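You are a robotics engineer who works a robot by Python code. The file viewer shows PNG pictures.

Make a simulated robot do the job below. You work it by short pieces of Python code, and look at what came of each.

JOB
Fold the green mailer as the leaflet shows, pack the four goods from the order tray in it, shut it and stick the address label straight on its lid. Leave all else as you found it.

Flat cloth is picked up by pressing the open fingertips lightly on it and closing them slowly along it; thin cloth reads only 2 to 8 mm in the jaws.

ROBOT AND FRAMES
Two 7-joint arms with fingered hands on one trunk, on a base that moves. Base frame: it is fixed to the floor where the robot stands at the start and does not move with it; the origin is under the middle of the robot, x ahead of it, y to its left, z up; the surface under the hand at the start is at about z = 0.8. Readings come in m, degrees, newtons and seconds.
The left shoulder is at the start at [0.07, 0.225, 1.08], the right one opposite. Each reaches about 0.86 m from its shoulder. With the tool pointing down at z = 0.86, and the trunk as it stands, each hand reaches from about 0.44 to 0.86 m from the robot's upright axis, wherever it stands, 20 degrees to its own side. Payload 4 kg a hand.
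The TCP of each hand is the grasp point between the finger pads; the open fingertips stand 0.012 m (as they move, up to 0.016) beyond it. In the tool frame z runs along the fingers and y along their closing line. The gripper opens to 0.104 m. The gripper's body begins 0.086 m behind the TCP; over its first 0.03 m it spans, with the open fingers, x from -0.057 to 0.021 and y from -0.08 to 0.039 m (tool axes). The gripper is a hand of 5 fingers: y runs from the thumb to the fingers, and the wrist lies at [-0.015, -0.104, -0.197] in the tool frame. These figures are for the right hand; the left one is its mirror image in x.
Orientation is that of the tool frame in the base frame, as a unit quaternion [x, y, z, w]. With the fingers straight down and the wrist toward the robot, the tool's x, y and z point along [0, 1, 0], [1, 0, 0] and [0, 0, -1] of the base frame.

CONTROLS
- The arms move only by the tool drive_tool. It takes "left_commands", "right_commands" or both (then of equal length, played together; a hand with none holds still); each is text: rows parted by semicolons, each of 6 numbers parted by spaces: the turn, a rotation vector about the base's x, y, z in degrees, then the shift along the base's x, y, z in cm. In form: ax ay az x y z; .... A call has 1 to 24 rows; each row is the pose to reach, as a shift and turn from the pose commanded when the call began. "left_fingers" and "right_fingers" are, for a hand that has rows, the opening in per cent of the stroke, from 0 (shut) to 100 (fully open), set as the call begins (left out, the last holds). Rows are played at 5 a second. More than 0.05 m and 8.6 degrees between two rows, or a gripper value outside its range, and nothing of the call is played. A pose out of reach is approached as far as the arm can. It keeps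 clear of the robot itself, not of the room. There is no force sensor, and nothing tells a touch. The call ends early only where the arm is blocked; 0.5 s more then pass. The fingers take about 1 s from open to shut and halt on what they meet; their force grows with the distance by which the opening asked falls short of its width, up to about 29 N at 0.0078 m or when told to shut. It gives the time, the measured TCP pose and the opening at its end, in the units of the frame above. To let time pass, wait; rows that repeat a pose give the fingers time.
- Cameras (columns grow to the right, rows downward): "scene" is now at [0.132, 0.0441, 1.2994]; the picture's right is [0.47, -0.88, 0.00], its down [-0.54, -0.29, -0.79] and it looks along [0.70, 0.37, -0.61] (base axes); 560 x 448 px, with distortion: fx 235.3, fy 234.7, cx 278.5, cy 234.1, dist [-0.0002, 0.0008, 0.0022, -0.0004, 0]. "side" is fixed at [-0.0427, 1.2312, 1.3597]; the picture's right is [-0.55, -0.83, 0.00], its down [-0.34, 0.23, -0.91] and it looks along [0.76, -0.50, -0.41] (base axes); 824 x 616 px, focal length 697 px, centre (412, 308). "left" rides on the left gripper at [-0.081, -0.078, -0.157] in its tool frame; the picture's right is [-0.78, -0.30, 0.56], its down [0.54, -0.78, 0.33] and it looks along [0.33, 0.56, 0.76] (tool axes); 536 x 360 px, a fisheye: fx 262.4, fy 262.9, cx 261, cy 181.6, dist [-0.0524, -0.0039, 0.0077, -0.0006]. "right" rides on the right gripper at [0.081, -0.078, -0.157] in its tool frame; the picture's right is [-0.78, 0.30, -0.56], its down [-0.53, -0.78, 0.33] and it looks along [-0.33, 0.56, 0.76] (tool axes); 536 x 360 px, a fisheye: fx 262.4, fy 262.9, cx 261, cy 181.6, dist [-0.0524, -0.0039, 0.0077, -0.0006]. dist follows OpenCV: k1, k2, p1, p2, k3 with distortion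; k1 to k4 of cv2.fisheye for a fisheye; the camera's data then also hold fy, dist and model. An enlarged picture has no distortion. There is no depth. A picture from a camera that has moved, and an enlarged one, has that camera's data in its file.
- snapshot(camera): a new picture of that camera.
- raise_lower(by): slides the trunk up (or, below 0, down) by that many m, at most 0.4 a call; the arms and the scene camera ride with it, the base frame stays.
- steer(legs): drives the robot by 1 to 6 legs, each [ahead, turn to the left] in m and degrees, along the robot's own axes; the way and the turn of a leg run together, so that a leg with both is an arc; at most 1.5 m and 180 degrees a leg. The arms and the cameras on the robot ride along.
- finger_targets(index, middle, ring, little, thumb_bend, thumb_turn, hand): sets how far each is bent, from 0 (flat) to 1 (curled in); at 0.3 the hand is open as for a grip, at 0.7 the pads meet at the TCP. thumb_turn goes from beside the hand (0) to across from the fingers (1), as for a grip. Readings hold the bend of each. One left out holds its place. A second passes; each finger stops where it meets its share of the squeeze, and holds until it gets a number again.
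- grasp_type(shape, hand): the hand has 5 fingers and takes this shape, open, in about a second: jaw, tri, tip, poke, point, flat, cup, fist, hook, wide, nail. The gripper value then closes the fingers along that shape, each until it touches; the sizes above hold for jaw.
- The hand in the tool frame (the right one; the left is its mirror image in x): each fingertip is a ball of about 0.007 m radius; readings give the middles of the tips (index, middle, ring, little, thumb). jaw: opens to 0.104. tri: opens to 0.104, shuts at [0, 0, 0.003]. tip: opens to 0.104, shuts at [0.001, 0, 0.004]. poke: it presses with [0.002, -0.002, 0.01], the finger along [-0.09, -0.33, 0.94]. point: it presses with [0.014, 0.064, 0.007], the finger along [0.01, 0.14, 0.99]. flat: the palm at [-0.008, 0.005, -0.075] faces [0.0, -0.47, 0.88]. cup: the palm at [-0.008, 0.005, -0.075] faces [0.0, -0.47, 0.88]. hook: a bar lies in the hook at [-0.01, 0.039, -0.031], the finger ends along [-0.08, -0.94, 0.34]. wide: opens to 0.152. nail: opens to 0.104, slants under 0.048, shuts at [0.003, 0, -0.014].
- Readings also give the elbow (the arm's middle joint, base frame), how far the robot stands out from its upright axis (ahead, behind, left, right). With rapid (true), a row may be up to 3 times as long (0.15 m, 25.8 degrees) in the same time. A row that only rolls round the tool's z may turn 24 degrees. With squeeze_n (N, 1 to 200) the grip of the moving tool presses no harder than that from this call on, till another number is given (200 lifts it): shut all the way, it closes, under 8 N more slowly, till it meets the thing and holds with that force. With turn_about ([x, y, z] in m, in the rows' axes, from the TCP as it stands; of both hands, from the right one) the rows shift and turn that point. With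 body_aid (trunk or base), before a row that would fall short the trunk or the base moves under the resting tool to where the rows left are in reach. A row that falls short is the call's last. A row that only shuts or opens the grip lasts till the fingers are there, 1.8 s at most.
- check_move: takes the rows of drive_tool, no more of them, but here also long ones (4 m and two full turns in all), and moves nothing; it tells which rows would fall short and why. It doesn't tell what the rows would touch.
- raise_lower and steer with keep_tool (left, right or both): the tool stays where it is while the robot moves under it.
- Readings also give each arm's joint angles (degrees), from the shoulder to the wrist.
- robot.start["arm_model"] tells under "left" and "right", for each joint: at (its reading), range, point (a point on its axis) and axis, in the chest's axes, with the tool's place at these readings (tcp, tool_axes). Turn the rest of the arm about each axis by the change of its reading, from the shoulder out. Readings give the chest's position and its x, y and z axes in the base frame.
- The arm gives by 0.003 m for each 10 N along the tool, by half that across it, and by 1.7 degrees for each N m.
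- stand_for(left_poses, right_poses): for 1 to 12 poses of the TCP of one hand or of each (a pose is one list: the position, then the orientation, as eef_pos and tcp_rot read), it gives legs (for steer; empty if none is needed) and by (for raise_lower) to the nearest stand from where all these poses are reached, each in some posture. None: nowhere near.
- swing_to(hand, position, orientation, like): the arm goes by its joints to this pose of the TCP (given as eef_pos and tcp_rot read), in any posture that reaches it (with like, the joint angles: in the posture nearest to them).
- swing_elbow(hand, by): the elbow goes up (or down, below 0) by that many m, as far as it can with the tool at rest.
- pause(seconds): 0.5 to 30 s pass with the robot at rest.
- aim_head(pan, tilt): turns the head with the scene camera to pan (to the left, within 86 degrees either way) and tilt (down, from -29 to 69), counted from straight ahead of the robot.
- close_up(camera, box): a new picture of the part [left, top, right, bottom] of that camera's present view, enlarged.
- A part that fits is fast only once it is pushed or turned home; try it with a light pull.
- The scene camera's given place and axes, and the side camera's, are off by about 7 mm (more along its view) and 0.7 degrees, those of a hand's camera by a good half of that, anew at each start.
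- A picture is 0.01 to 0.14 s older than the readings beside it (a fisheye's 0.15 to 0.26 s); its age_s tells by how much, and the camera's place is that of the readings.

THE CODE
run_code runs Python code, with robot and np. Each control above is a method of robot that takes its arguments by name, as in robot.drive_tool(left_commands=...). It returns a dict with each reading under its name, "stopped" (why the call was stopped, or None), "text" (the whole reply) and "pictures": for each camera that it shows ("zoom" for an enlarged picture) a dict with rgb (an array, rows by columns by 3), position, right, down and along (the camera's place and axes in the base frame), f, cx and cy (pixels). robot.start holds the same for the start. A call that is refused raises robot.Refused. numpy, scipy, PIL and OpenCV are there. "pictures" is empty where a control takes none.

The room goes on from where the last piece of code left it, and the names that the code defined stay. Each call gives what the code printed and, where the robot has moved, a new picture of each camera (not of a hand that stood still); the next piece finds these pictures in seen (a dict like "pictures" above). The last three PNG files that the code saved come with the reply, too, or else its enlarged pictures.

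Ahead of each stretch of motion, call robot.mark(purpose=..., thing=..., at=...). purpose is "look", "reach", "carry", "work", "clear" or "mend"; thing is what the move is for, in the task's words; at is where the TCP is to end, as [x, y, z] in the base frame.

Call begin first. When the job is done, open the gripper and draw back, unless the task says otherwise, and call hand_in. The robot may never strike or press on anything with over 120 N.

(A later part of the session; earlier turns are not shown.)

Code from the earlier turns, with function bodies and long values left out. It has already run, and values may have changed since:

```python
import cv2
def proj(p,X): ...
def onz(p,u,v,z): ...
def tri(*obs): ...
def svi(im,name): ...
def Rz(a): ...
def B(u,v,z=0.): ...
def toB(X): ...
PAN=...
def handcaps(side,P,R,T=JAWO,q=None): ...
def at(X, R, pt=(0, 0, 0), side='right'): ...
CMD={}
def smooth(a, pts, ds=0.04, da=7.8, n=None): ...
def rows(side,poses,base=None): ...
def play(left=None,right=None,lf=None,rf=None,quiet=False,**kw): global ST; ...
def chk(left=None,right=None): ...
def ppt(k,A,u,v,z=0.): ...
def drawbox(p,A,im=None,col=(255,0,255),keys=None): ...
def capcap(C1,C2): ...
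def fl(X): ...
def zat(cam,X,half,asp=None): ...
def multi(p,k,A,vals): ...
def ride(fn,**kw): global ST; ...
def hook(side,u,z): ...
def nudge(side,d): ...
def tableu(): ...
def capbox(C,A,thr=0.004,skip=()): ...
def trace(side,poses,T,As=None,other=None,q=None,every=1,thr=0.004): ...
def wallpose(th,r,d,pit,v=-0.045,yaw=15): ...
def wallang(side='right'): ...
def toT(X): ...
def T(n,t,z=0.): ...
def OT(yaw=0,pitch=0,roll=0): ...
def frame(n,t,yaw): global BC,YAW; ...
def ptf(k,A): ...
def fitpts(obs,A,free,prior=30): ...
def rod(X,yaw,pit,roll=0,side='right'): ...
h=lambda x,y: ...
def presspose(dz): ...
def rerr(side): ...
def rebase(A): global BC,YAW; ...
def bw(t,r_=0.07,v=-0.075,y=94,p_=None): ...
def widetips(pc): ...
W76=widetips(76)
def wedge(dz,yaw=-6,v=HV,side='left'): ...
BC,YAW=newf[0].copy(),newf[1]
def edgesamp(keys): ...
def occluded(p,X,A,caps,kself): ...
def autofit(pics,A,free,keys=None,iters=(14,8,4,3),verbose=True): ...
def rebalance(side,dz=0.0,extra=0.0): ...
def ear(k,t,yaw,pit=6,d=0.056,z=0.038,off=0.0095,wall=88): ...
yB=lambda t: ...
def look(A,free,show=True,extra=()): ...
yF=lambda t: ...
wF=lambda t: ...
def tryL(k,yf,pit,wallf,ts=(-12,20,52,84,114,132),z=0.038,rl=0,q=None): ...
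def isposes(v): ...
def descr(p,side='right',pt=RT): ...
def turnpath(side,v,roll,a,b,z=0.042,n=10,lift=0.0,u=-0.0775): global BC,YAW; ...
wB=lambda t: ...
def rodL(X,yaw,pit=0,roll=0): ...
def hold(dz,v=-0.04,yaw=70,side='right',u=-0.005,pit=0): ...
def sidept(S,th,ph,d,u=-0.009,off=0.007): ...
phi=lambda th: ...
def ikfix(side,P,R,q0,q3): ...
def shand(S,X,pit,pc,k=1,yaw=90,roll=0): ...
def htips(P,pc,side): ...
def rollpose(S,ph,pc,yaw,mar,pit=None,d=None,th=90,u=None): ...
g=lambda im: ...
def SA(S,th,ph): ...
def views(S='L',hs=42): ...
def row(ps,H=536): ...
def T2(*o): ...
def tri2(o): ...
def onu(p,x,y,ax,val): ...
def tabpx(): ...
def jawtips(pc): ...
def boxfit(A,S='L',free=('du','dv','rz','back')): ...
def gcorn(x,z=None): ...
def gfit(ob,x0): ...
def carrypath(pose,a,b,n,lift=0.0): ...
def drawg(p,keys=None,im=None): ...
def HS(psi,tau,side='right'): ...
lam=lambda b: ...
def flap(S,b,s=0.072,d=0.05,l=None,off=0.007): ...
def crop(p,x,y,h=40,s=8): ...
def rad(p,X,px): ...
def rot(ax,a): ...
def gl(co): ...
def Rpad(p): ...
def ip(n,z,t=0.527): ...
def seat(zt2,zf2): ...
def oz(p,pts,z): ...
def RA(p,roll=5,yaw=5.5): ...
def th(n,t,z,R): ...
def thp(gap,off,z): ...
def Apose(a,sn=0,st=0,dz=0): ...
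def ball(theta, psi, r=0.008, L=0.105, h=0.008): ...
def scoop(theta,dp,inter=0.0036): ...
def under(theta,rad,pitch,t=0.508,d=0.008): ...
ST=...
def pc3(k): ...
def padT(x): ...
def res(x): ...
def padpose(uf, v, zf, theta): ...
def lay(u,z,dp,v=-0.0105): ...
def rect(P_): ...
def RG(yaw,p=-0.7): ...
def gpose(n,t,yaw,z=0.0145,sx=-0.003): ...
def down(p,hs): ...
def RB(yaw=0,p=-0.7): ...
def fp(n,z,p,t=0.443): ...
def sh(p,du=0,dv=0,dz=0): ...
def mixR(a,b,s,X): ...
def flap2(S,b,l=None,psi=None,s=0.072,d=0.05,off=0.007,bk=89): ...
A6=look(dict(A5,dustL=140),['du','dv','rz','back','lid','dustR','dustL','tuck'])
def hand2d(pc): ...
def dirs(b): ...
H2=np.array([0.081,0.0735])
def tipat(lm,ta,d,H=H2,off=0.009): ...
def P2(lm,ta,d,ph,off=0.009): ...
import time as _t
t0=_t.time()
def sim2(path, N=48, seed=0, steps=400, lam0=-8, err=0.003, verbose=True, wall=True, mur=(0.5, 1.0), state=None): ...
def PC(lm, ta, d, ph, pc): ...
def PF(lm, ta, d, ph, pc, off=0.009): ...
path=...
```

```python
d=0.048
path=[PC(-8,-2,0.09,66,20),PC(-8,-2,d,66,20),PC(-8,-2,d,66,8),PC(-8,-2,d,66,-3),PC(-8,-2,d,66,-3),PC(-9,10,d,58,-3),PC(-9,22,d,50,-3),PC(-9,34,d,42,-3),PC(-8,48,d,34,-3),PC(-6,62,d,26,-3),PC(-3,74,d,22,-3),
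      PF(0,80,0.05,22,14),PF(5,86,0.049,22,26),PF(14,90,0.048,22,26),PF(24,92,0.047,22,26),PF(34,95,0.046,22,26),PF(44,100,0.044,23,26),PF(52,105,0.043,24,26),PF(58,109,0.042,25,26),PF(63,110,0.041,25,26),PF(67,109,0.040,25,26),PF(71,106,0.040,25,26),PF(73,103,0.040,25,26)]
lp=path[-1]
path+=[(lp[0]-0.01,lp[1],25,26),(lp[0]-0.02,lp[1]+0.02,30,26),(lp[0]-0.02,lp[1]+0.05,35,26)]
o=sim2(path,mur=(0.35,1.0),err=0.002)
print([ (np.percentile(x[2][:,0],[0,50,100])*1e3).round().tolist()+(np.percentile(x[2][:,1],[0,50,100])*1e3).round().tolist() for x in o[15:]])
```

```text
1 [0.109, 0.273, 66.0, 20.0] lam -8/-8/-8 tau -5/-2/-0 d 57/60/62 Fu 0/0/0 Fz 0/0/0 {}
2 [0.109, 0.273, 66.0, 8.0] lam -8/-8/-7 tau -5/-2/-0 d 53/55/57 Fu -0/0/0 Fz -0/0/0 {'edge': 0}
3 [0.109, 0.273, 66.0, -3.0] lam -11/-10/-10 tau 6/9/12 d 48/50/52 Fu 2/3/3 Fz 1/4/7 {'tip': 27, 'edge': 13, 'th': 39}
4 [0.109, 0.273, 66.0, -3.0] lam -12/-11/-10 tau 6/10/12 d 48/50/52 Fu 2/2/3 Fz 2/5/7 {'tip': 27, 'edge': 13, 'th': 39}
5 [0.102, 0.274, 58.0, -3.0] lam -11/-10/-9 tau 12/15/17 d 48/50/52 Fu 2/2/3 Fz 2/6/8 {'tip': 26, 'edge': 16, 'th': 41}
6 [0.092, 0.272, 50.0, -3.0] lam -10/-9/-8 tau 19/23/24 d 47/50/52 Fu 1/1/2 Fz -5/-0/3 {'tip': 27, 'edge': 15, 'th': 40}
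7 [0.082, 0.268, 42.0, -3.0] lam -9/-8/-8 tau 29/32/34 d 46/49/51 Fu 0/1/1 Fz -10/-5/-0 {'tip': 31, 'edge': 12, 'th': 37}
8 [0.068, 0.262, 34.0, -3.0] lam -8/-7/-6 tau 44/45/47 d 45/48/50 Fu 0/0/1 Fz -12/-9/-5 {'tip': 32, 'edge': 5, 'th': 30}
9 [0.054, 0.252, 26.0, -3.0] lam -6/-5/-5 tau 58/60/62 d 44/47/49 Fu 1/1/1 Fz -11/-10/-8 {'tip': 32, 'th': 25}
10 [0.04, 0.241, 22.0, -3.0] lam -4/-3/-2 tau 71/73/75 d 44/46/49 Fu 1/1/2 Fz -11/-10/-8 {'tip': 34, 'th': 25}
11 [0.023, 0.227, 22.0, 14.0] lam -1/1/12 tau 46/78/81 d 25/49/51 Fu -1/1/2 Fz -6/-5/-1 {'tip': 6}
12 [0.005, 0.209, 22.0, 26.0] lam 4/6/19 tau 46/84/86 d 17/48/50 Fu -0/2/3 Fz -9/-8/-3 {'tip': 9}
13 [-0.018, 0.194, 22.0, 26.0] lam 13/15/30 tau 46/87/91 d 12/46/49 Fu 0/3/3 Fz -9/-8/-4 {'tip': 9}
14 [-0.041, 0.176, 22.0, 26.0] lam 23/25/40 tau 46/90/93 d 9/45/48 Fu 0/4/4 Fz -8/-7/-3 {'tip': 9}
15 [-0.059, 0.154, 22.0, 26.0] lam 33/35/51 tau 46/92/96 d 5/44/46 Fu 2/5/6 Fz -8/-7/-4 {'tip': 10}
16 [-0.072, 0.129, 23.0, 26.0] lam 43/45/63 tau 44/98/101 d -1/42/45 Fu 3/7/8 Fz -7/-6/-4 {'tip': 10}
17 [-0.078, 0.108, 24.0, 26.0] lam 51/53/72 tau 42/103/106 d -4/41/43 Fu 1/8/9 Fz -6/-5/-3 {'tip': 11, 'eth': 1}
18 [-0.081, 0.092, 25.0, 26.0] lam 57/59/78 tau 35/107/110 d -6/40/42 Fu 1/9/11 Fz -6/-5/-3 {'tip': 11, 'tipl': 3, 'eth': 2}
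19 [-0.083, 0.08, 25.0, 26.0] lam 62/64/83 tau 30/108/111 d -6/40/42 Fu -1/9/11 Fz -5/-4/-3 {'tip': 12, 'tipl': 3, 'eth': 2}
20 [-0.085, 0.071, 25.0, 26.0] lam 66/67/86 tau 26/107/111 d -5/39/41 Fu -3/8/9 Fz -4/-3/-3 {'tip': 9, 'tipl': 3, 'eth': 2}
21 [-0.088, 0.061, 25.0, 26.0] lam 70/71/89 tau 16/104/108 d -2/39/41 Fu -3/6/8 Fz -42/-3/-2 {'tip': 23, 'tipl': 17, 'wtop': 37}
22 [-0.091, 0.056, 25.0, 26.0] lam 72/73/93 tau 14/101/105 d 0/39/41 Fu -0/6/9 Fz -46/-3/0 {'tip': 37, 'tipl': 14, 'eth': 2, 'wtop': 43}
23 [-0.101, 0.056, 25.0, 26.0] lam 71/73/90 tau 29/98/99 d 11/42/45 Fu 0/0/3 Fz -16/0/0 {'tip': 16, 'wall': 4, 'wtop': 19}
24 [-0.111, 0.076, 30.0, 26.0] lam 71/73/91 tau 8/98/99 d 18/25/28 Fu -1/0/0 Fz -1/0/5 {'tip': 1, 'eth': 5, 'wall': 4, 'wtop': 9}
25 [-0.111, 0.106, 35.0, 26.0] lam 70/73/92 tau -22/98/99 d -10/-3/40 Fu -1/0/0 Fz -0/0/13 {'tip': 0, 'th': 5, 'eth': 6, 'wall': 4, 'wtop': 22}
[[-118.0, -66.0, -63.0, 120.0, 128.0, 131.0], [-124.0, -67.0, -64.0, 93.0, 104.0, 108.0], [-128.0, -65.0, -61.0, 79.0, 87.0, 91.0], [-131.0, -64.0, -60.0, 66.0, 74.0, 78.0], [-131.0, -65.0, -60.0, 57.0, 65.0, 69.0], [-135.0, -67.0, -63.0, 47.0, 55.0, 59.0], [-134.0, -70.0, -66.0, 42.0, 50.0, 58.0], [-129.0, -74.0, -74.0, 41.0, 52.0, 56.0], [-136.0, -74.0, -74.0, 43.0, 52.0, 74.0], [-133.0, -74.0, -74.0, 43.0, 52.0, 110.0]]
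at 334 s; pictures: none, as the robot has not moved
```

```python
rel=[flap2('L',126,l=-13),flap2('L',108,l=-9),flap2('L',90,l=-6),sh(flap2('L',80,l=-4),-0.022,0.004,0.004)]
rebase(A6); A={k:v for k,v in A6.items() if k not in('du','dv','rz')}
ub=B(1,0,0)-B(0,0,0); vb=B(0,1,0)-B(0,0,0)
def FR(phi,yaw=0):
    p=np.radians(phi); z=np.array([np.cos(p),0,-np.sin(p)]); y=np.array([np.sin(p),0,np.cos(p)])
    return Rz(YAW+yaw)@np.stack([np.cross(y,z),y,z],1)
def F3(p,v): return (B(p[0],v,p[1]),FR(p[2]))
VT=-0.05
pre=F3(PC(-7,-2,0.100,66,20),VT); print(toB(pre[0]))
a=rel[-1]
up=smooth(a,[mixR(a,pre,0.25,B(-0.02,0.135,0.21)),mixR(a,pre,0.55,B(0.0,0.09,0.29)),mixR(a,pre,0.85,B(0.06,0.0,0.335)),pre],n=15)
Lp=rel+up
R1=CMD['right']
RS=HS(120,20); W80=widetips(76)
stop=at(B(0.090,-0.075,0.058),RS,W80[0],'right'); print('stop',toB(stop[0]))
prestop=sh(stop,0.014,-0.02,0.002)
Ra=[R1,R1]; top=(R1[0]+[0,0,0.085],R1[1])
Rq_=smooth(R1,[top,(B(-0.02,-0.035,0.118),HS(97,78)),(B(-0.062,-0.085,0.135),HS(102,58)),(B(-0.055,-0.16,0.135),HS(108,42)),(B(0.01,-0.205,0.10),HS(115,28)),(B(0.06,-0.175,0.064),RS),prestop],n=17)
Rp=Ra+Rq_
Ar=dict(A,back=86,lid=-4,dustL=93)
print(len(Lp),len(Rp))
print('left'); trace('left',Lp[3:],widetips(22),Ar,q=None)
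print('right'); trace('right',Rp,W76,Ar)
for i,(l,r) in enumerate(zip(Lp,Rp)):
    c1=handcaps('left',l[0],l[1],widetips(25)); c2=handcaps('right',r[0],r[1],W76)
    print(i,toB(l[0]).round(3),toB(r[0]).round(3),capcap(c1,c2))
chk(Lp,Rp)
```

```text
centre n,t [ 0.1474 -0.0002] yaw -6.4
[ 0.1136 -0.05    0.3253]
stop [ 0.0356 -0.1096  0.0526]
19 19
left
0 [ 20  17   2  86  88 -58  19]   {}
1 [ 21  19   0  90  83 -58  24]   {}
2 [ 22  21  -1  95  77 -58  28]   {}
3 [ 24  23  -3  99  71 -60  32]   {}
4 [ 27  24  -5 102  65 -62  36]   {}
5 [ 31  25  -8 104  59 -65  40]   {}
6 [ 35  25 -11 106  54 -68  43]   {}
7 [ 40  24 -14 107  48 -72  45]   {}
8 [ 45  23 -18 107  43 -75  46]   {}
9 [ 50  20 -23 105  38 -79  47]   {}
10 [ 55  18 -27 103  33 -81  47]   {}
11 [ 60  15 -32  99  28 -83  47]   {}
12 [ 64  11 -36  94  24 -84  46]   {}
13 [ 69   7 -41  88  20 -84  45]   {}
14 [ 72   3 -45  80  16 -82  44]   {}
15 [ 75  -2 -48  71  13 -79  43]   {}
right
0 [ 63  14 -83  81  28 -75  76]   {'floor': ('f1b', -8.0), 'front': ('thb', -4.6), 'table': ('f1b', -5.0)}
1 [ 63  14 -83  81  28 -75  76]   {'floor': ('f1b', -8.0), 'front': ('thb', -4.6), 'table': ('f1b', -5.0)}
2 [ 65  15 -81  83  30 -78  75]   {'front': ('thb', -4.6)}
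3 [ 67  16 -80  86  33 -81  74]   {'front': ('thb', -5.3)}
4 [ 69  19 -77  91  36 -81  73]   {}
5 [ 68  24 -74  96  39 -77  72]   {}
6 [ 66  29 -71 101  42 -72  71]   {'dustR': ('f3a', -0.8)}
7 [ 63  34 -69 105  45 -67  70]   {'dustR': ('f3b', -5.0)}
8 [ 60  40 -66 108  49 -61  69]   {'dustR': ('f2a', 2.9)}
9 [ 57  45 -64 110  56 -54  65]   {}
10 [ 55  51 -62 109  65 -46  57]   {}
11 [ 51  54 -59 105  80 -41  44]   {}
12 [ 46  54 -53  99  96 -41  26]   {}
13 [ 43  51 -47  88 109 -47  11]   {}
14 [ 43  45 -43  74 117 -55  -1]   {}
15 [ 47  37 -41  56 121 -65 -11]   {}
16 [ 53  27 -41  35 123 -73 -20]   {}
17 [ 62  15 -41   8 123 -81 -32]   {}
18 [ 58  16 -41  19 123 -76 -27]   {}
0 [0.019 0.081 0.147] [-0.005 -0.017  0.002] (np.float64(0.036), 'tha', 'cam')
1 [0.008 0.1   0.145] [-0.005 -0.017  0.002] (np.float64(0.048), 'thb', 'cam')
2 [0.004 0.119 0.143] [-0.005 -0.017  0.032] (np.float64(0.072), 'thb', 'cam')
3 [-0.018  0.134  0.146] [-0.006 -0.017  0.063] (np.float64(0.088), 'thb', 'cam')
4 [-0.018  0.134  0.163] [-0.009 -0.022  0.093] (np.float64(0.112), 'thb', 'cam')
5 [-0.019  0.134  0.18 ] [-0.016 -0.031  0.109] (np.float64(0.137), 'thb', 'cam')
6 [-0.018  0.132  0.198] [-0.026 -0.042  0.118] (np.float64(0.155), 'f0b', 'f0a')
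7 [-0.017  0.128  0.216] [-0.037 -0.055  0.125] (np.float64(0.168), 'f0b', 'f0a')
8 [-0.014  0.121  0.233] [-0.048 -0.071  0.13 ] (np.float64(0.181), 'thb', 'f0a')
9 [-0.01   0.112  0.251] [-0.056 -0.089  0.133] (np.float64(0.193), 'thb', 'f0b')
10 [-0.004  0.1    0.268] [-0.059 -0.111  0.135] (np.float64(0.207), 'thb', 'f0b')
11 [0.004 0.087 0.283] [-0.056 -0.136  0.134] (np.float64(0.222), 'thb', 'f0b')
12 [0.013 0.071 0.297] [-0.046 -0.159  0.13 ] (np.float64(0.236), 'thb', 'f0b')
13 [0.025 0.053 0.309] [-0.028 -0.179  0.12 ] (np.float64(0.25), 'thb', 'f0b')
14 [0.039 0.032 0.318] [-0.004 -0.193  0.107] (np.float64(0.26), 'thb', 'f0b')
15 [0.054 0.012 0.326] [ 0.022 -0.195  0.091] (np.float64(0.265), 'thb', 'f0b')
16 [ 0.072 -0.009  0.33 ] [ 0.044 -0.183  0.075] (np.float64(0.262), 'thb', 'f0b')
17 [ 0.092 -0.03   0.329] [ 0.055 -0.159  0.061] (np.float64(0.252), 'thb', 'f0b')
18 [ 0.114 -0.05   0.325] [ 0.05  -0.13   0.055] (np.float64(0.231), 'thb', 'f0a')
every row is in reach
left fingertips at the last pose, as now bent (base frame): [[0.735, 0.478, 1.137], [0.734, 0.495, 1.136], [0.732, 0.511, 1.14], [0.729, 0.526, 1.153], [0.679, 0.48, 1.113]]
right fingertips at the last pose, as now bent (base frame): [[0.699, 0.436, 0.863], [0.704, 0.433, 0.847], [0.708, 0.425, 0.832], [0.72, 0.404, 0.825], [0.594, 0.363, 0.858]]
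at 334 s; pictures: scene, side
```

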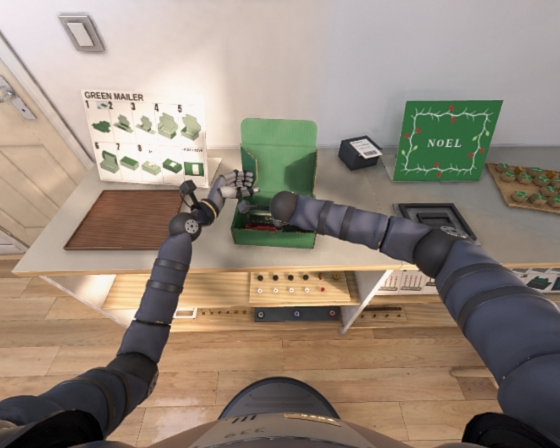

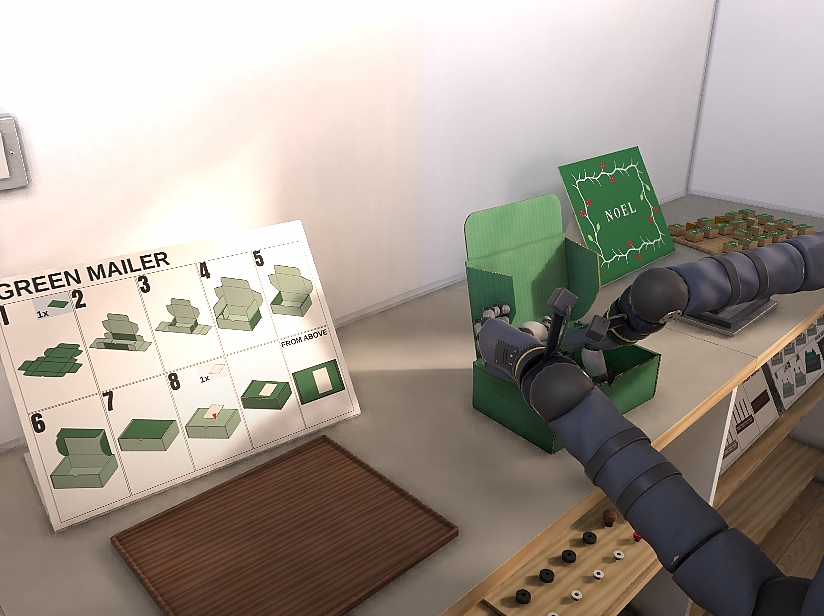

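```python
RS=HS(115,20); W84=widetips(84)
stop=at(B(0.090,-0.077,0.058),RS,W84[0],'right'); print('stop',toB(stop[0]))
trace('right',[stop],W84,dict(Ar,back=88),thr=0.012)
prestop=sh(stop,0.014,-0.028,0.002)
top=(R1[0]+[0,0,0.088]+0.004*ub,R1[1])
Rq_=smooth(R1,[(R1[0]+[0,0,0.03]+0.004*ub,R1[1]),top,(B(-0.035,-0.025,0.122),HS(97,80)),(B(-0.074,-0.065,0.138),HS(101,60)),(B(-0.072,-0.15,0.138),HS(106,44)),(B(-0.005,-0.205,0.10),HS(111,28)),(B(0.042,-0.18,0.066),RS),prestop],n=18)
Rp=[R1]+Rq_
print('right'); trace('right',Rp,widetips(71),Ar,thr=0.01)
for i,(l,r) in enumerate(zip(Lp,Rp)):
    c1=handcaps('left',l[0],l[1],widetips(25)); c2=handcaps('right',r[0],r[1],W76)
    if i<7: print(i,toB(l[0]).round(3),toB(r[0]).round(3),capcap(c1,c2))
print('left'); trace('left',Lp[3:],widetips(22),Ar,thr=0.015,every=1)
print(robot.check_move(left_commands=rows('left',Lp) if False else None,right_commands=None) if False else '')
chk(Lp,Rp)
```

```text
stop [ 0.0262 -0.1061  0.0513]
0 [ 40  15 -14  49  95 -71 -10]   {'back': ('f0b', 2.0), 'lid': ('f0b', 6.2), 'earBR': ('f0a', 8.5), 'dustR': ('f0b', 9.0), 'outR': ('f0a', 7.3), 'stripR': ('f0a', 10.6)}
right
0 [ 63  14 -83  81  28 -75  76]   {'floor': ('thb', -8.4), 'front': ('thb', -1.0), 'table': ('f1b', -6.5)}
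1 [ 65  14 -81  82  30 -78  75]   {'front': ('thb', 2.2), 'back': ('f2b', 8.9)}
2 [ 67  15 -80  84  32 -80  74]   {'front': ('thb', 3.0)}
3 [ 69  16 -78  88  35 -82  73]   {'front': ('thb', 7.3)}
4 [ 69  21 -75  95  37 -81  73]   {}
5 [ 67  26 -73 101  40 -78  73]   {}
6 [ 65  30 -70 106  42 -73  73]   {}
7 [ 62  35 -68 109  45 -68  73]   {}
8 [ 59  41 -65 112  48 -62  72]   {}
9 [ 56  46 -63 113  54 -54  68]   {}
10 [ 54  52 -61 112  64 -46  60]   {}
11 [ 50  56 -59 109  78 -39  47]   {}
12 [ 45  56 -54 102  95 -38  29]   {}
13 [ 41  53 -47  92 108 -43  14]   {}
14 [ 39  48 -43  80 116 -50   2]   {}
15 [ 41  41 -40  66 121 -58  -7]   {}
16 [ 46  33 -40  51 123 -64 -14]   {}
17 [ 48  27 -40  41 124 -67 -18]   {}
18 [ 48  24 -41  41 123 -64 -18]   {'back': ('f0b', 3.4), 'lid': ('f0b', 8.0), 'earBR': ('f0b', 7.2)}
0 [0.019 0.081 0.147] [-0.005 -0.017  0.002] (np.float64(0.036), 'tha', 'cam')
1 [0.008 0.1   0.145] [-0.002 -0.017  0.031] (np.float64(0.058), 'thb', 'cam')
2 [0.004 0.119 0.143] [-0.001 -0.017  0.06 ] (np.float64(0.087), 'thb', 'cam')
3 [-0.018  0.134  0.146] [-0.006 -0.018  0.088] (np.float64(0.111), 'thb', 'cam')
4 [-0.018  0.134  0.163] [-0.021 -0.022  0.109] (np.float64(0.129), 'f0b', 'f0a')
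5 [-0.019  0.134  0.18 ] [-0.035 -0.029  0.12 ] (np.float64(0.138), 'f0b', 'f0a')
6 [-0.018  0.132  0.198] [-0.047 -0.038  0.127] (np.float64(0.149), 'f0b', 'f0a')
left
0 [ 20  17   2  86  88 -58  19]   {}
1 [ 21  19   0  90  83 -58  24]   {}
2 [ 22  21  -1  95  77 -58  28]   {}
3 [ 24  23  -3  99  71 -60  32]   {}
4 [ 27  24  -5 102  65 -62  36]   {}
5 [ 31  25  -8 104  59 -65  40]   {}
6 [ 35  25 -11 106  54 -68  43]   {}
7 [ 40  24 -14 107  48 -72  45]   {}
8 [ 45  23 -18 107  43 -75  46]   {}
9 [ 50  20 -23 105  38 -79  47]   {}
10 [ 55  18 -27 103  33 -81  47]   {}
11 [ 60  15 -32  99  28 -83  47]   {}
12 [ 64  11 -36  94  24 -84  46]   {}
13 [ 69   7 -41  88  20 -84  45]   {}
14 [ 72   3 -45  80  16 -82  44]   {}
15 [ 75  -2 -48  71  13 -79  43]   {}

every row is in reach
left fingertips at the last pose, as now bent (base frame): [[0.735, 0.478, 1.137], [0.734, 0.495, 1.136], [0.732, 0.511, 1.14], [0.729, 0.526, 1.153], [0.679, 0.48, 1.113]]
right fingertips at the last pose, as now bent (base frame): [[0.693, 0.427, 0.862], [0.698, 0.423, 0.846], [0.701, 0.415, 0.831], [0.711, 0.393, 0.824], [0.582, 0.363, 0.857]]
at 334 s; pictures: scene, side
```

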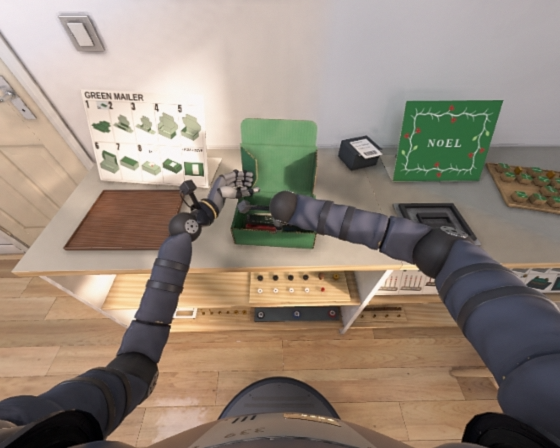

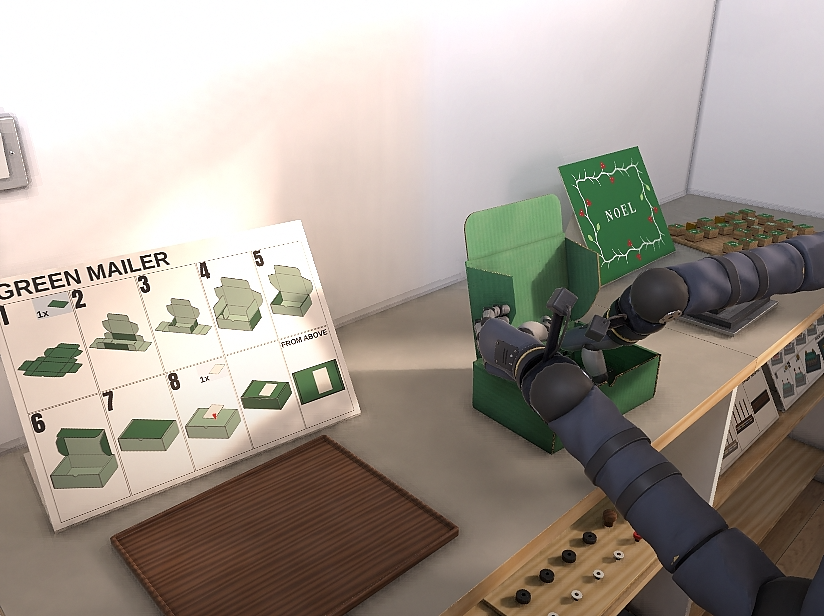

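```python
prestop=sh(stop,0.018,-0.036,0.002)
Rq_=smooth(R1,[(R1[0]+[0,0,0.03]+0.004*ub,R1[1]),top,(B(-0.035,-0.025,0.122),HS(97,80)),(B(-0.074,-0.065,0.138),HS(101,60)),(B(-0.072,-0.15,0.138),HS(106,44)),(B(-0.005,-0.205,0.10),HS(111,28)),(B(0.042,-0.18,0.066),RS),prestop],n=17)
Rp=[R1,R1]+Rq_
trace('right',Rp[-3:],widetips(73),Ar,thr=0.015)
robot.mark(purpose='reach',thing='tuck of the green mailer',at=[float(x) for x in pre[0]])
r=play(Lp,Rp,rf=73)
A7=look(dict(Ar,du=0,dv=0,rz=0),['du','dv','rz','back','lid','dustR','dustL','tuck'])
```

```text
0 [ 38  24 -11  56  96 -75  -7]   {}
1 [ 44  19 -12  42  97 -77 -14]   {}
2 [ 45  16 -13  38  96 -75 -16]   {'back': ('f0b', 8.9), 'lid': ('f0b', 12.6), 'earBR': ('f0b', 10.5), 'outR': ('f0b', 14.1), 'table': ('f3b', 14.4)}
left B [ 0.1126 -0.0497  0.3265] err mm [-1.   0.3  1.2] ang 0.4 w 0.0457 q [ 80   2 -56  72  20 -77  49] bend [0.52, 0.53, 0.53, 0.52, 0.52, 1.0]
right B [ 0.0433 -0.1427  0.0518] err mm [-0.9 -0.6 -1.5] ang 0.3 w 0.1092 q [ 50  25 -45  38 128 -65 -21] bend [0.29, 0.28, 0.28, 0.26, 0.36, 0.97]
n [58, 80] med 0.35 {'front': 90.0, 'back': 86.7, 'earBR': 90.0, 'earFR': 90.0, 'earBL': 90.0, 'earFL': 90.0, 'lid': -4.4, 'outL': 90.0, 'stripL': 90.0, 'inL': 90.0, 'outR': 90.0, 'stripR': 90.0, 'inR': 90.0, 'dustR': 94.4, 'dustL': 93.0, 'tuck': -4.1, 'du': -0.9, 'dv': -0.3, 'rz': 0.6}
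at 338 s; pictures: scene, right, left, side, a.png, b.png
```

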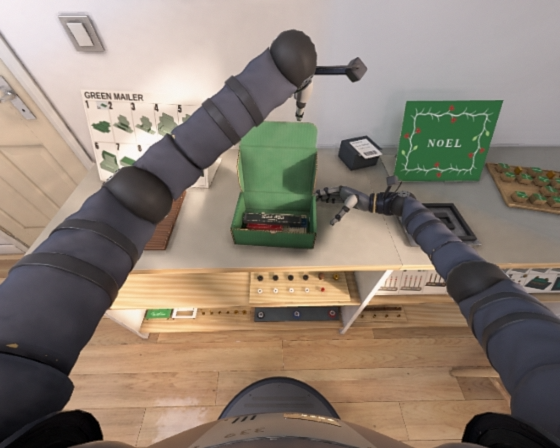

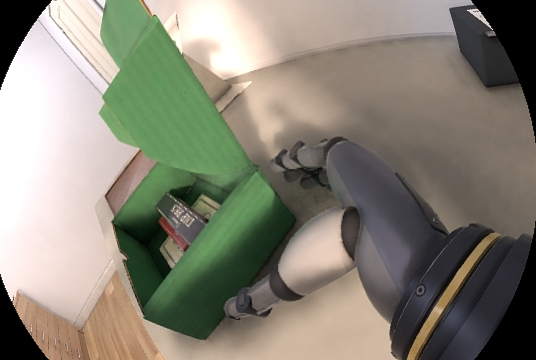

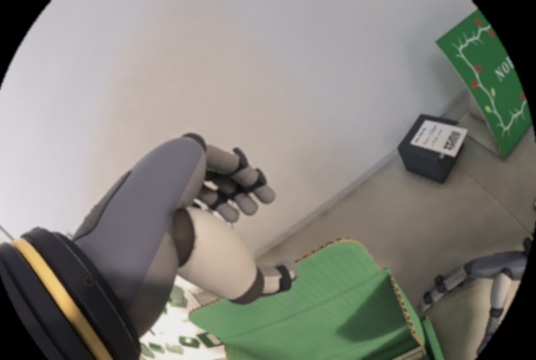

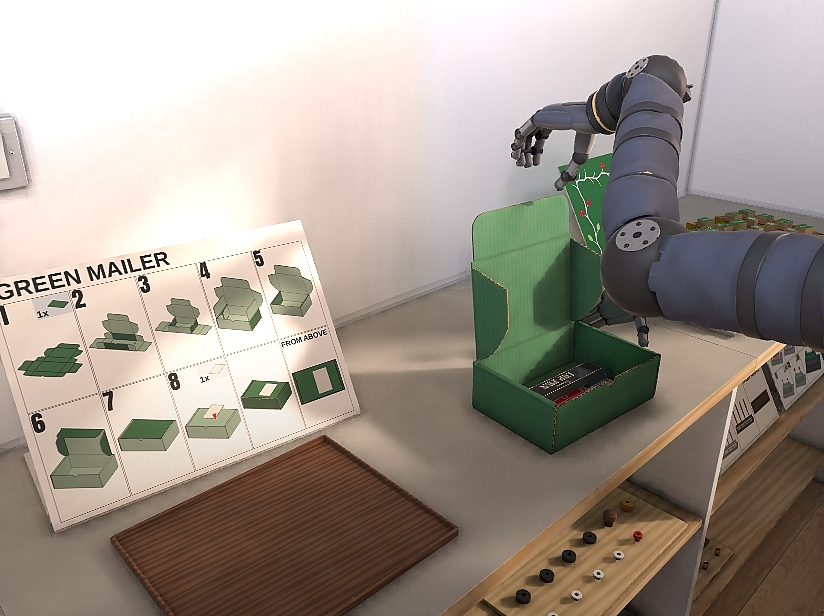

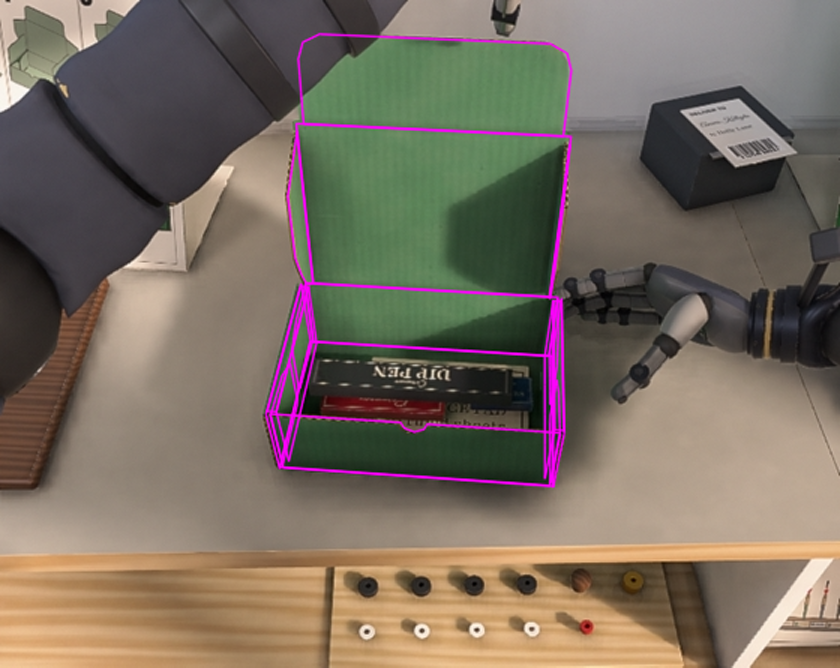

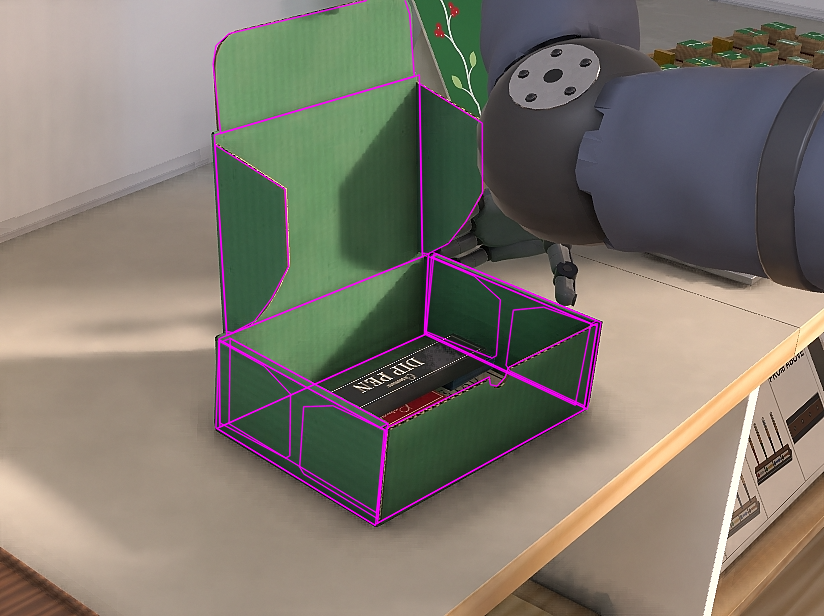

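```python
pz=zat('scene',B(0,0,0.03),55); pz2=zat('side',B(0,0,0.04),90)
svi(g(pz['rgb']),'a.png'); svi(g(pz2['rgb']),'b.png')
pr=seen['right']; svi(cv2.resize(g(pr['rgb'])[100:340,80:340],None,fx=3.5,fy=3.5,interpolation=cv2.INTER_CUBIC),'c.png')
print(ST['right_fingertips'], pz['rgb'].shape, pz2['rgb'].shape)
```

```text
[[0.0063, 0.0607, 0.0008], [-0.0103, 0.0615, 0.0019], [-0.0272, 0.0638, -0.0015], [-0.0431, 0.061, -0.0221], [-0.0005, -0.0635, 0.0001]] (445, 560, 3) (616, 824, 3)
at 338 s; pictures: a.png, b.png, c.png
```

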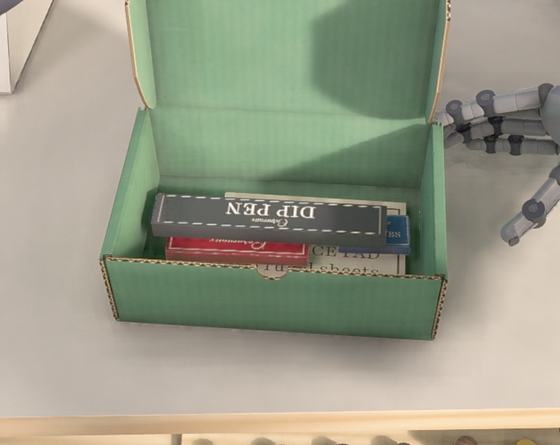

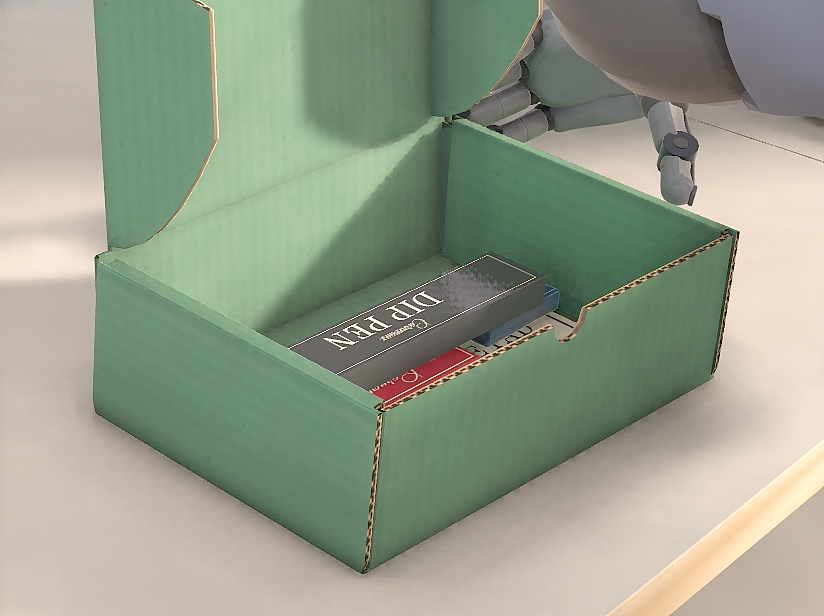

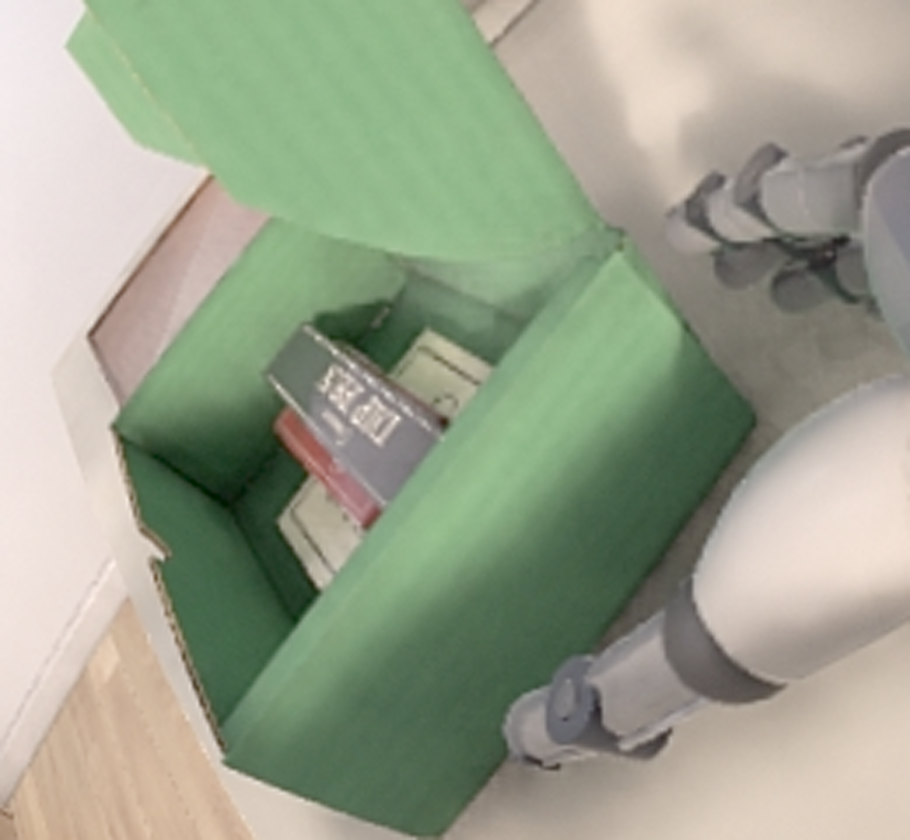

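```python
def ob(p,u,v,z): return toB(onz(p,u,v,0.803+z)).round(4)
for nm,(u,v,z) in {'pen LF':(156,193,0.034),'pen LN':(151,223,0.034),'pen RF':(386,200,0.034),'pen RN':(386,236,0.034),'pad FL':(225,192,0.006),'pad FR':(406,201,0.006),'blue RF':(408,216,0.019),'blue RN':(410,245,0.019),'red LN':(165,249,0.019),'wallL in top':(121,252,0.075),'wallR in top':(436,272,0.075),'wallL back':(145,110,0.075),'wallR back':(429,124,0.075)}.items(): print(nm,ob(pz,u,v,z))
for nm,(u,v,z) in {'pen RF':(489,253,0.034),'pen RN':(546,277,0.034),'blue RN':(560,291,0.019)}.items(): print('side',nm,ob(pz2,u,v,z))
print(tri((pz,386,200),(pz2,489,253))[1],toB(tri((pz,386,200),(pz2,489,253))[0]), toB(tri((pz,386,236),(pz2,546,277))[0]))
cr=lambda x,y:(80+x/3.5,100+y/3.5)
for nm,(u,v,z) in {'pen LF':(*cr(305,323),0.034),'pen LN':(*cr(265,372),0.034),'red LN':(*cr(277,420),0.019),'pad FL':(*cr(428,330),0.006),'pad NL':(*cr(278,520),0.006),'floor FL':(*cr(232,505),0.0),'rim FL':(*cr(118,430),0.075)}.items(): print('right',nm,ob(pr,u,v,z))
print(toB(tri((pz,156,193),(pr,*cr(305,323)))[0]),toB(tri((pz,151,223),(pr,*cr(265,372)))[0]))
print(PAN['dustL'] if 'dustL' in PAN else PAN.keys())
```

```text
pen LF [0.0189 0.1021 0.034 ]
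pen LN [-0.0125  0.1002  0.034 ]
pen RF [ 0.0284 -0.0784  0.034 ]
pen RN [-0.0088 -0.0796  0.034 ]
pad FL [0.051  0.0534 0.006 ]
pad FR [ 0.0549 -0.096   0.006 ]
blue RF [ 0.0268 -0.097   0.019 ]
blue RN [-0.0032 -0.0991  0.019 ]
red LN [-0.0249  0.0888  0.019 ]
wallL in top [-0.076   0.1044  0.075 ]
wallR in top [-0.0733 -0.1126  0.075 ]
wallL back [0.0685 0.1153 0.075 ]
wallR back [ 0.0733 -0.107   0.075 ]
side pen RF [ 0.0211 -0.0779  0.034 ]
side pen RN [-0.01  -0.08   0.034]
side blue RN [-0.0062 -0.0976  0.019 ]
[0.0026 0.0026] [ 0.0237 -0.0785  0.0352] [-0.0099 -0.0796  0.0346]
right pen LF [0.0193 0.0888 0.034 ]
right pen LN [-0.0085  0.0893  0.034 ]
right red LN [-0.021   0.0811  0.019 ]
right pad FL [0.0504 0.0493 0.006 ]
right pad NL [-0.0506  0.0482  0.006 ]
right floor FL [-0.0703  0.1049  0.    ]
right rim FL [-0.0666  0.0772  0.075 ]
[0.0203 0.1025 0.03  ] [-0.0092  0.1013  0.0296]
[(0.153, 0.1085), (0.154, 0.115), (0.168, 0.137), (0.19, 0.155), (0.217, 0.172), (0.272, 0.172), (0.294, 0.1085)]
at 338 s; pictures: none, as the robot has not moved
```

```python
q1=zat('scene',B(0,0.09,0.05),46); q2=zat('scene',B(0.05,0.09,0.15),46)
print(q1['rgb'].shape,q1['f'])
def big(p,x0,y0,x1,y1,k): return cv2.resize(g(p['rgb'])[y0:y1,x0:x1],None,fx=k,fy=k,interpolation=cv2.INTER_CUBIC)
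def mark_(p,im,x0,y0,k,pts,col=(255,0,255)):
    im=im.copy()
    for X in pts:
        u,v=proj(p,X)[:2]; cv2.circle(im,(int((u-x0+0.5)*k),int((v-y0+0.5)*k)),2,col,-1)
    return im
i1=big(q1,170,100,390,340,4)
pts=[B(u,v,0.075) for u in np.linspace(-0.075,0.075,7) for v in (0.110,0.119)]+[B(u,v,0.034) for u in (-0.011,0.021) for v in (0.100,0.105,0.110)]
svi(mark_(q1,i1,170,100,4,pts),'a.png')
i2=big(q2,170,80,390,360,3.5)
pts=[B(*ppt('dustL',dict(A7,dustL=90),u,v)) for u,v in PAN['dustL']]
pts2=[B(*ppt('dustL',dict(A7,dustL=95),u,v)) for u,v in PAN['dustL']]
svi(mark_(q2,mark_(q2,i2,170,80,3.5,pts),170,80,3.5,pts2,(0,0,255)),'b.png')
print(toB(q1['position']))
```

```text
(445, 560, 3) 1133.8
Traceback (most recent call last):
  File "code250", line 12, in <module>
    svi(mark_(q1,i1,170,100,4,pts),'a.png')
        ~~~~~^^^^^^^^^^^^^^^^^^^^^
  File "code250", line 8, in mark_
    u,v=proj(p,X)[:2]; cv2.circle(im,(int((u-x0+0.5)*k),int((v-y0+0.5)*k)),2,col,-1)
    ^^^
ValueError: not enough values to unpack (expected 2, got 1)
at 338 s; pictures: 1258_zoom.png, 1260_zoom.png
```

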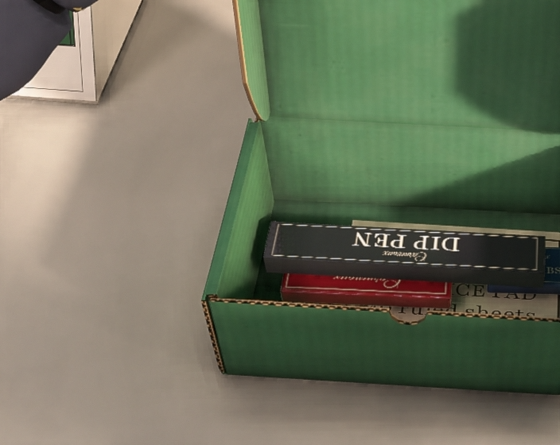

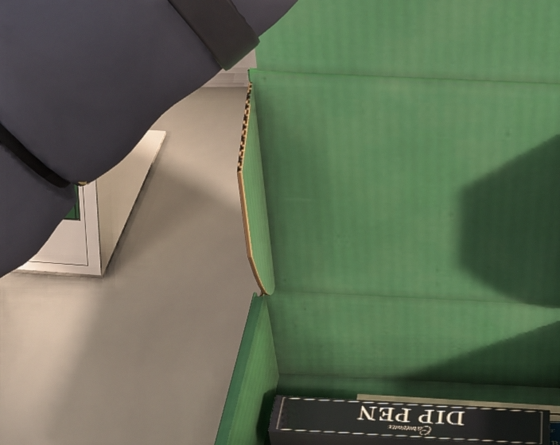

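```python
def mark_(p,im,x0,y0,k,pts,col=(255,0,255)):
    im=im.copy()
    for X in pts:
        u,v=np.array(proj(p,X)).ravel()[:2]; cv2.circle(im,(int((u-x0+0.5)*k),int((v-y0+0.5)*k)),2,col,-1)
    return im
i1=big(q1,170,100,390,340,4)
pts=[B(u,v,0.075) for u in np.linspace(-0.075,0.075,7) for v in (0.110,0.119)]+[B(u,v,0.034) for u in (-0.011,0.021) for v in (0.100,0.105,0.110)]
svi(mark_(q1,i1,170,100,4,pts),'a.png')
i2=big(q2,170,50,390,330,3.5)
pts=[B(*ppt('dustL',dict(A7,dustL=90),u,v)) for u,v in PAN['dustL']]
pts2=[B(*ppt('dustL',dict(A7,dustL=95),u,v)) for u,v in PAN['dustL']]
svi(mark_(q2,mark_(q2,i2,170,50,3.5,pts),170,50,3.5,pts2,(0,0,255)),'b.png')
print(toB(q1['position']))
```

```text
[-0.4826 -0.0535  0.5813]
at 338 s; pictures: a.png, b.png
```

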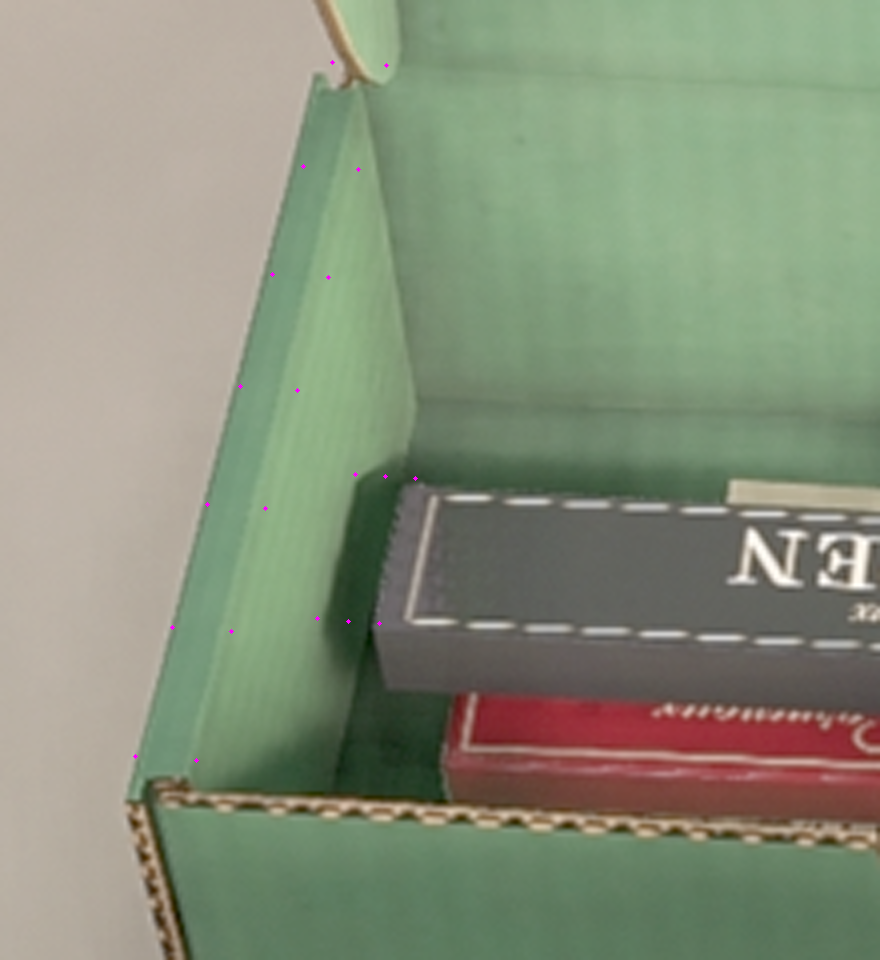

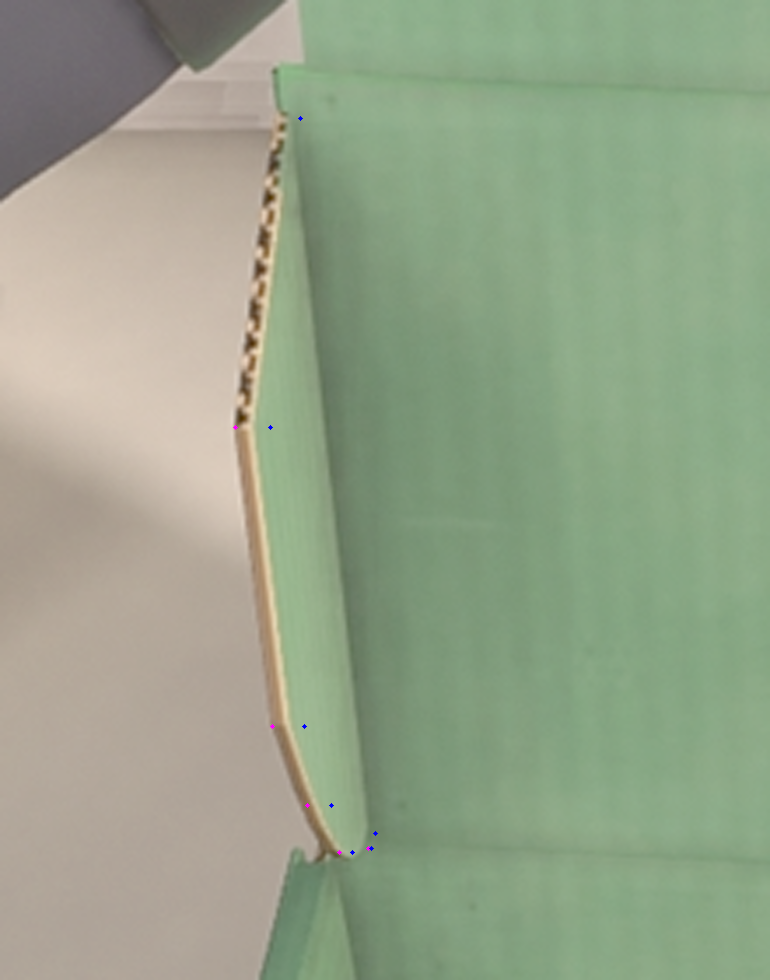

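```python
print('tuck top',ppt('tuck',A7,0.368,-0.05),'crease',ppt('tuck',A7,0.301,-0.05),'H',ppt('lid',A7,0.1505,-0.05), 'back z.058',ppt('back',A7,0.135,-0.077))
pl=seen['left']; pr=seen['right']
svi(cv2.resize(drawbox(pl,A7),None,fx=2,fy=2,interpolation=cv2.INTER_CUBIC),'a.png')
svi(cv2.resize(drawbox(pr,A7),None,fx=2,fy=2,interpolation=cv2.INTER_CUBIC),'b.png')
zt=ppt('tuck',A7,0.368,-0.05)[2]
for u,v in [(300,256),(320,246),(280,267)]: print(ob(pl,u,v,zt))
```

```text
tuck top [ 0.1124 -0.0489  0.2847] crease [ 0.0988 -0.0491  0.2196] H [ 0.0788 -0.0493  0.0715] back z.058 [ 0.0781 -0.0762  0.056 ]
[ 0.1092 -0.056   0.2847]
[ 0.1084 -0.0749  0.2847]
[ 0.1086 -0.0358  0.2847]
at 338 s; pictures: a.png, b.png
```

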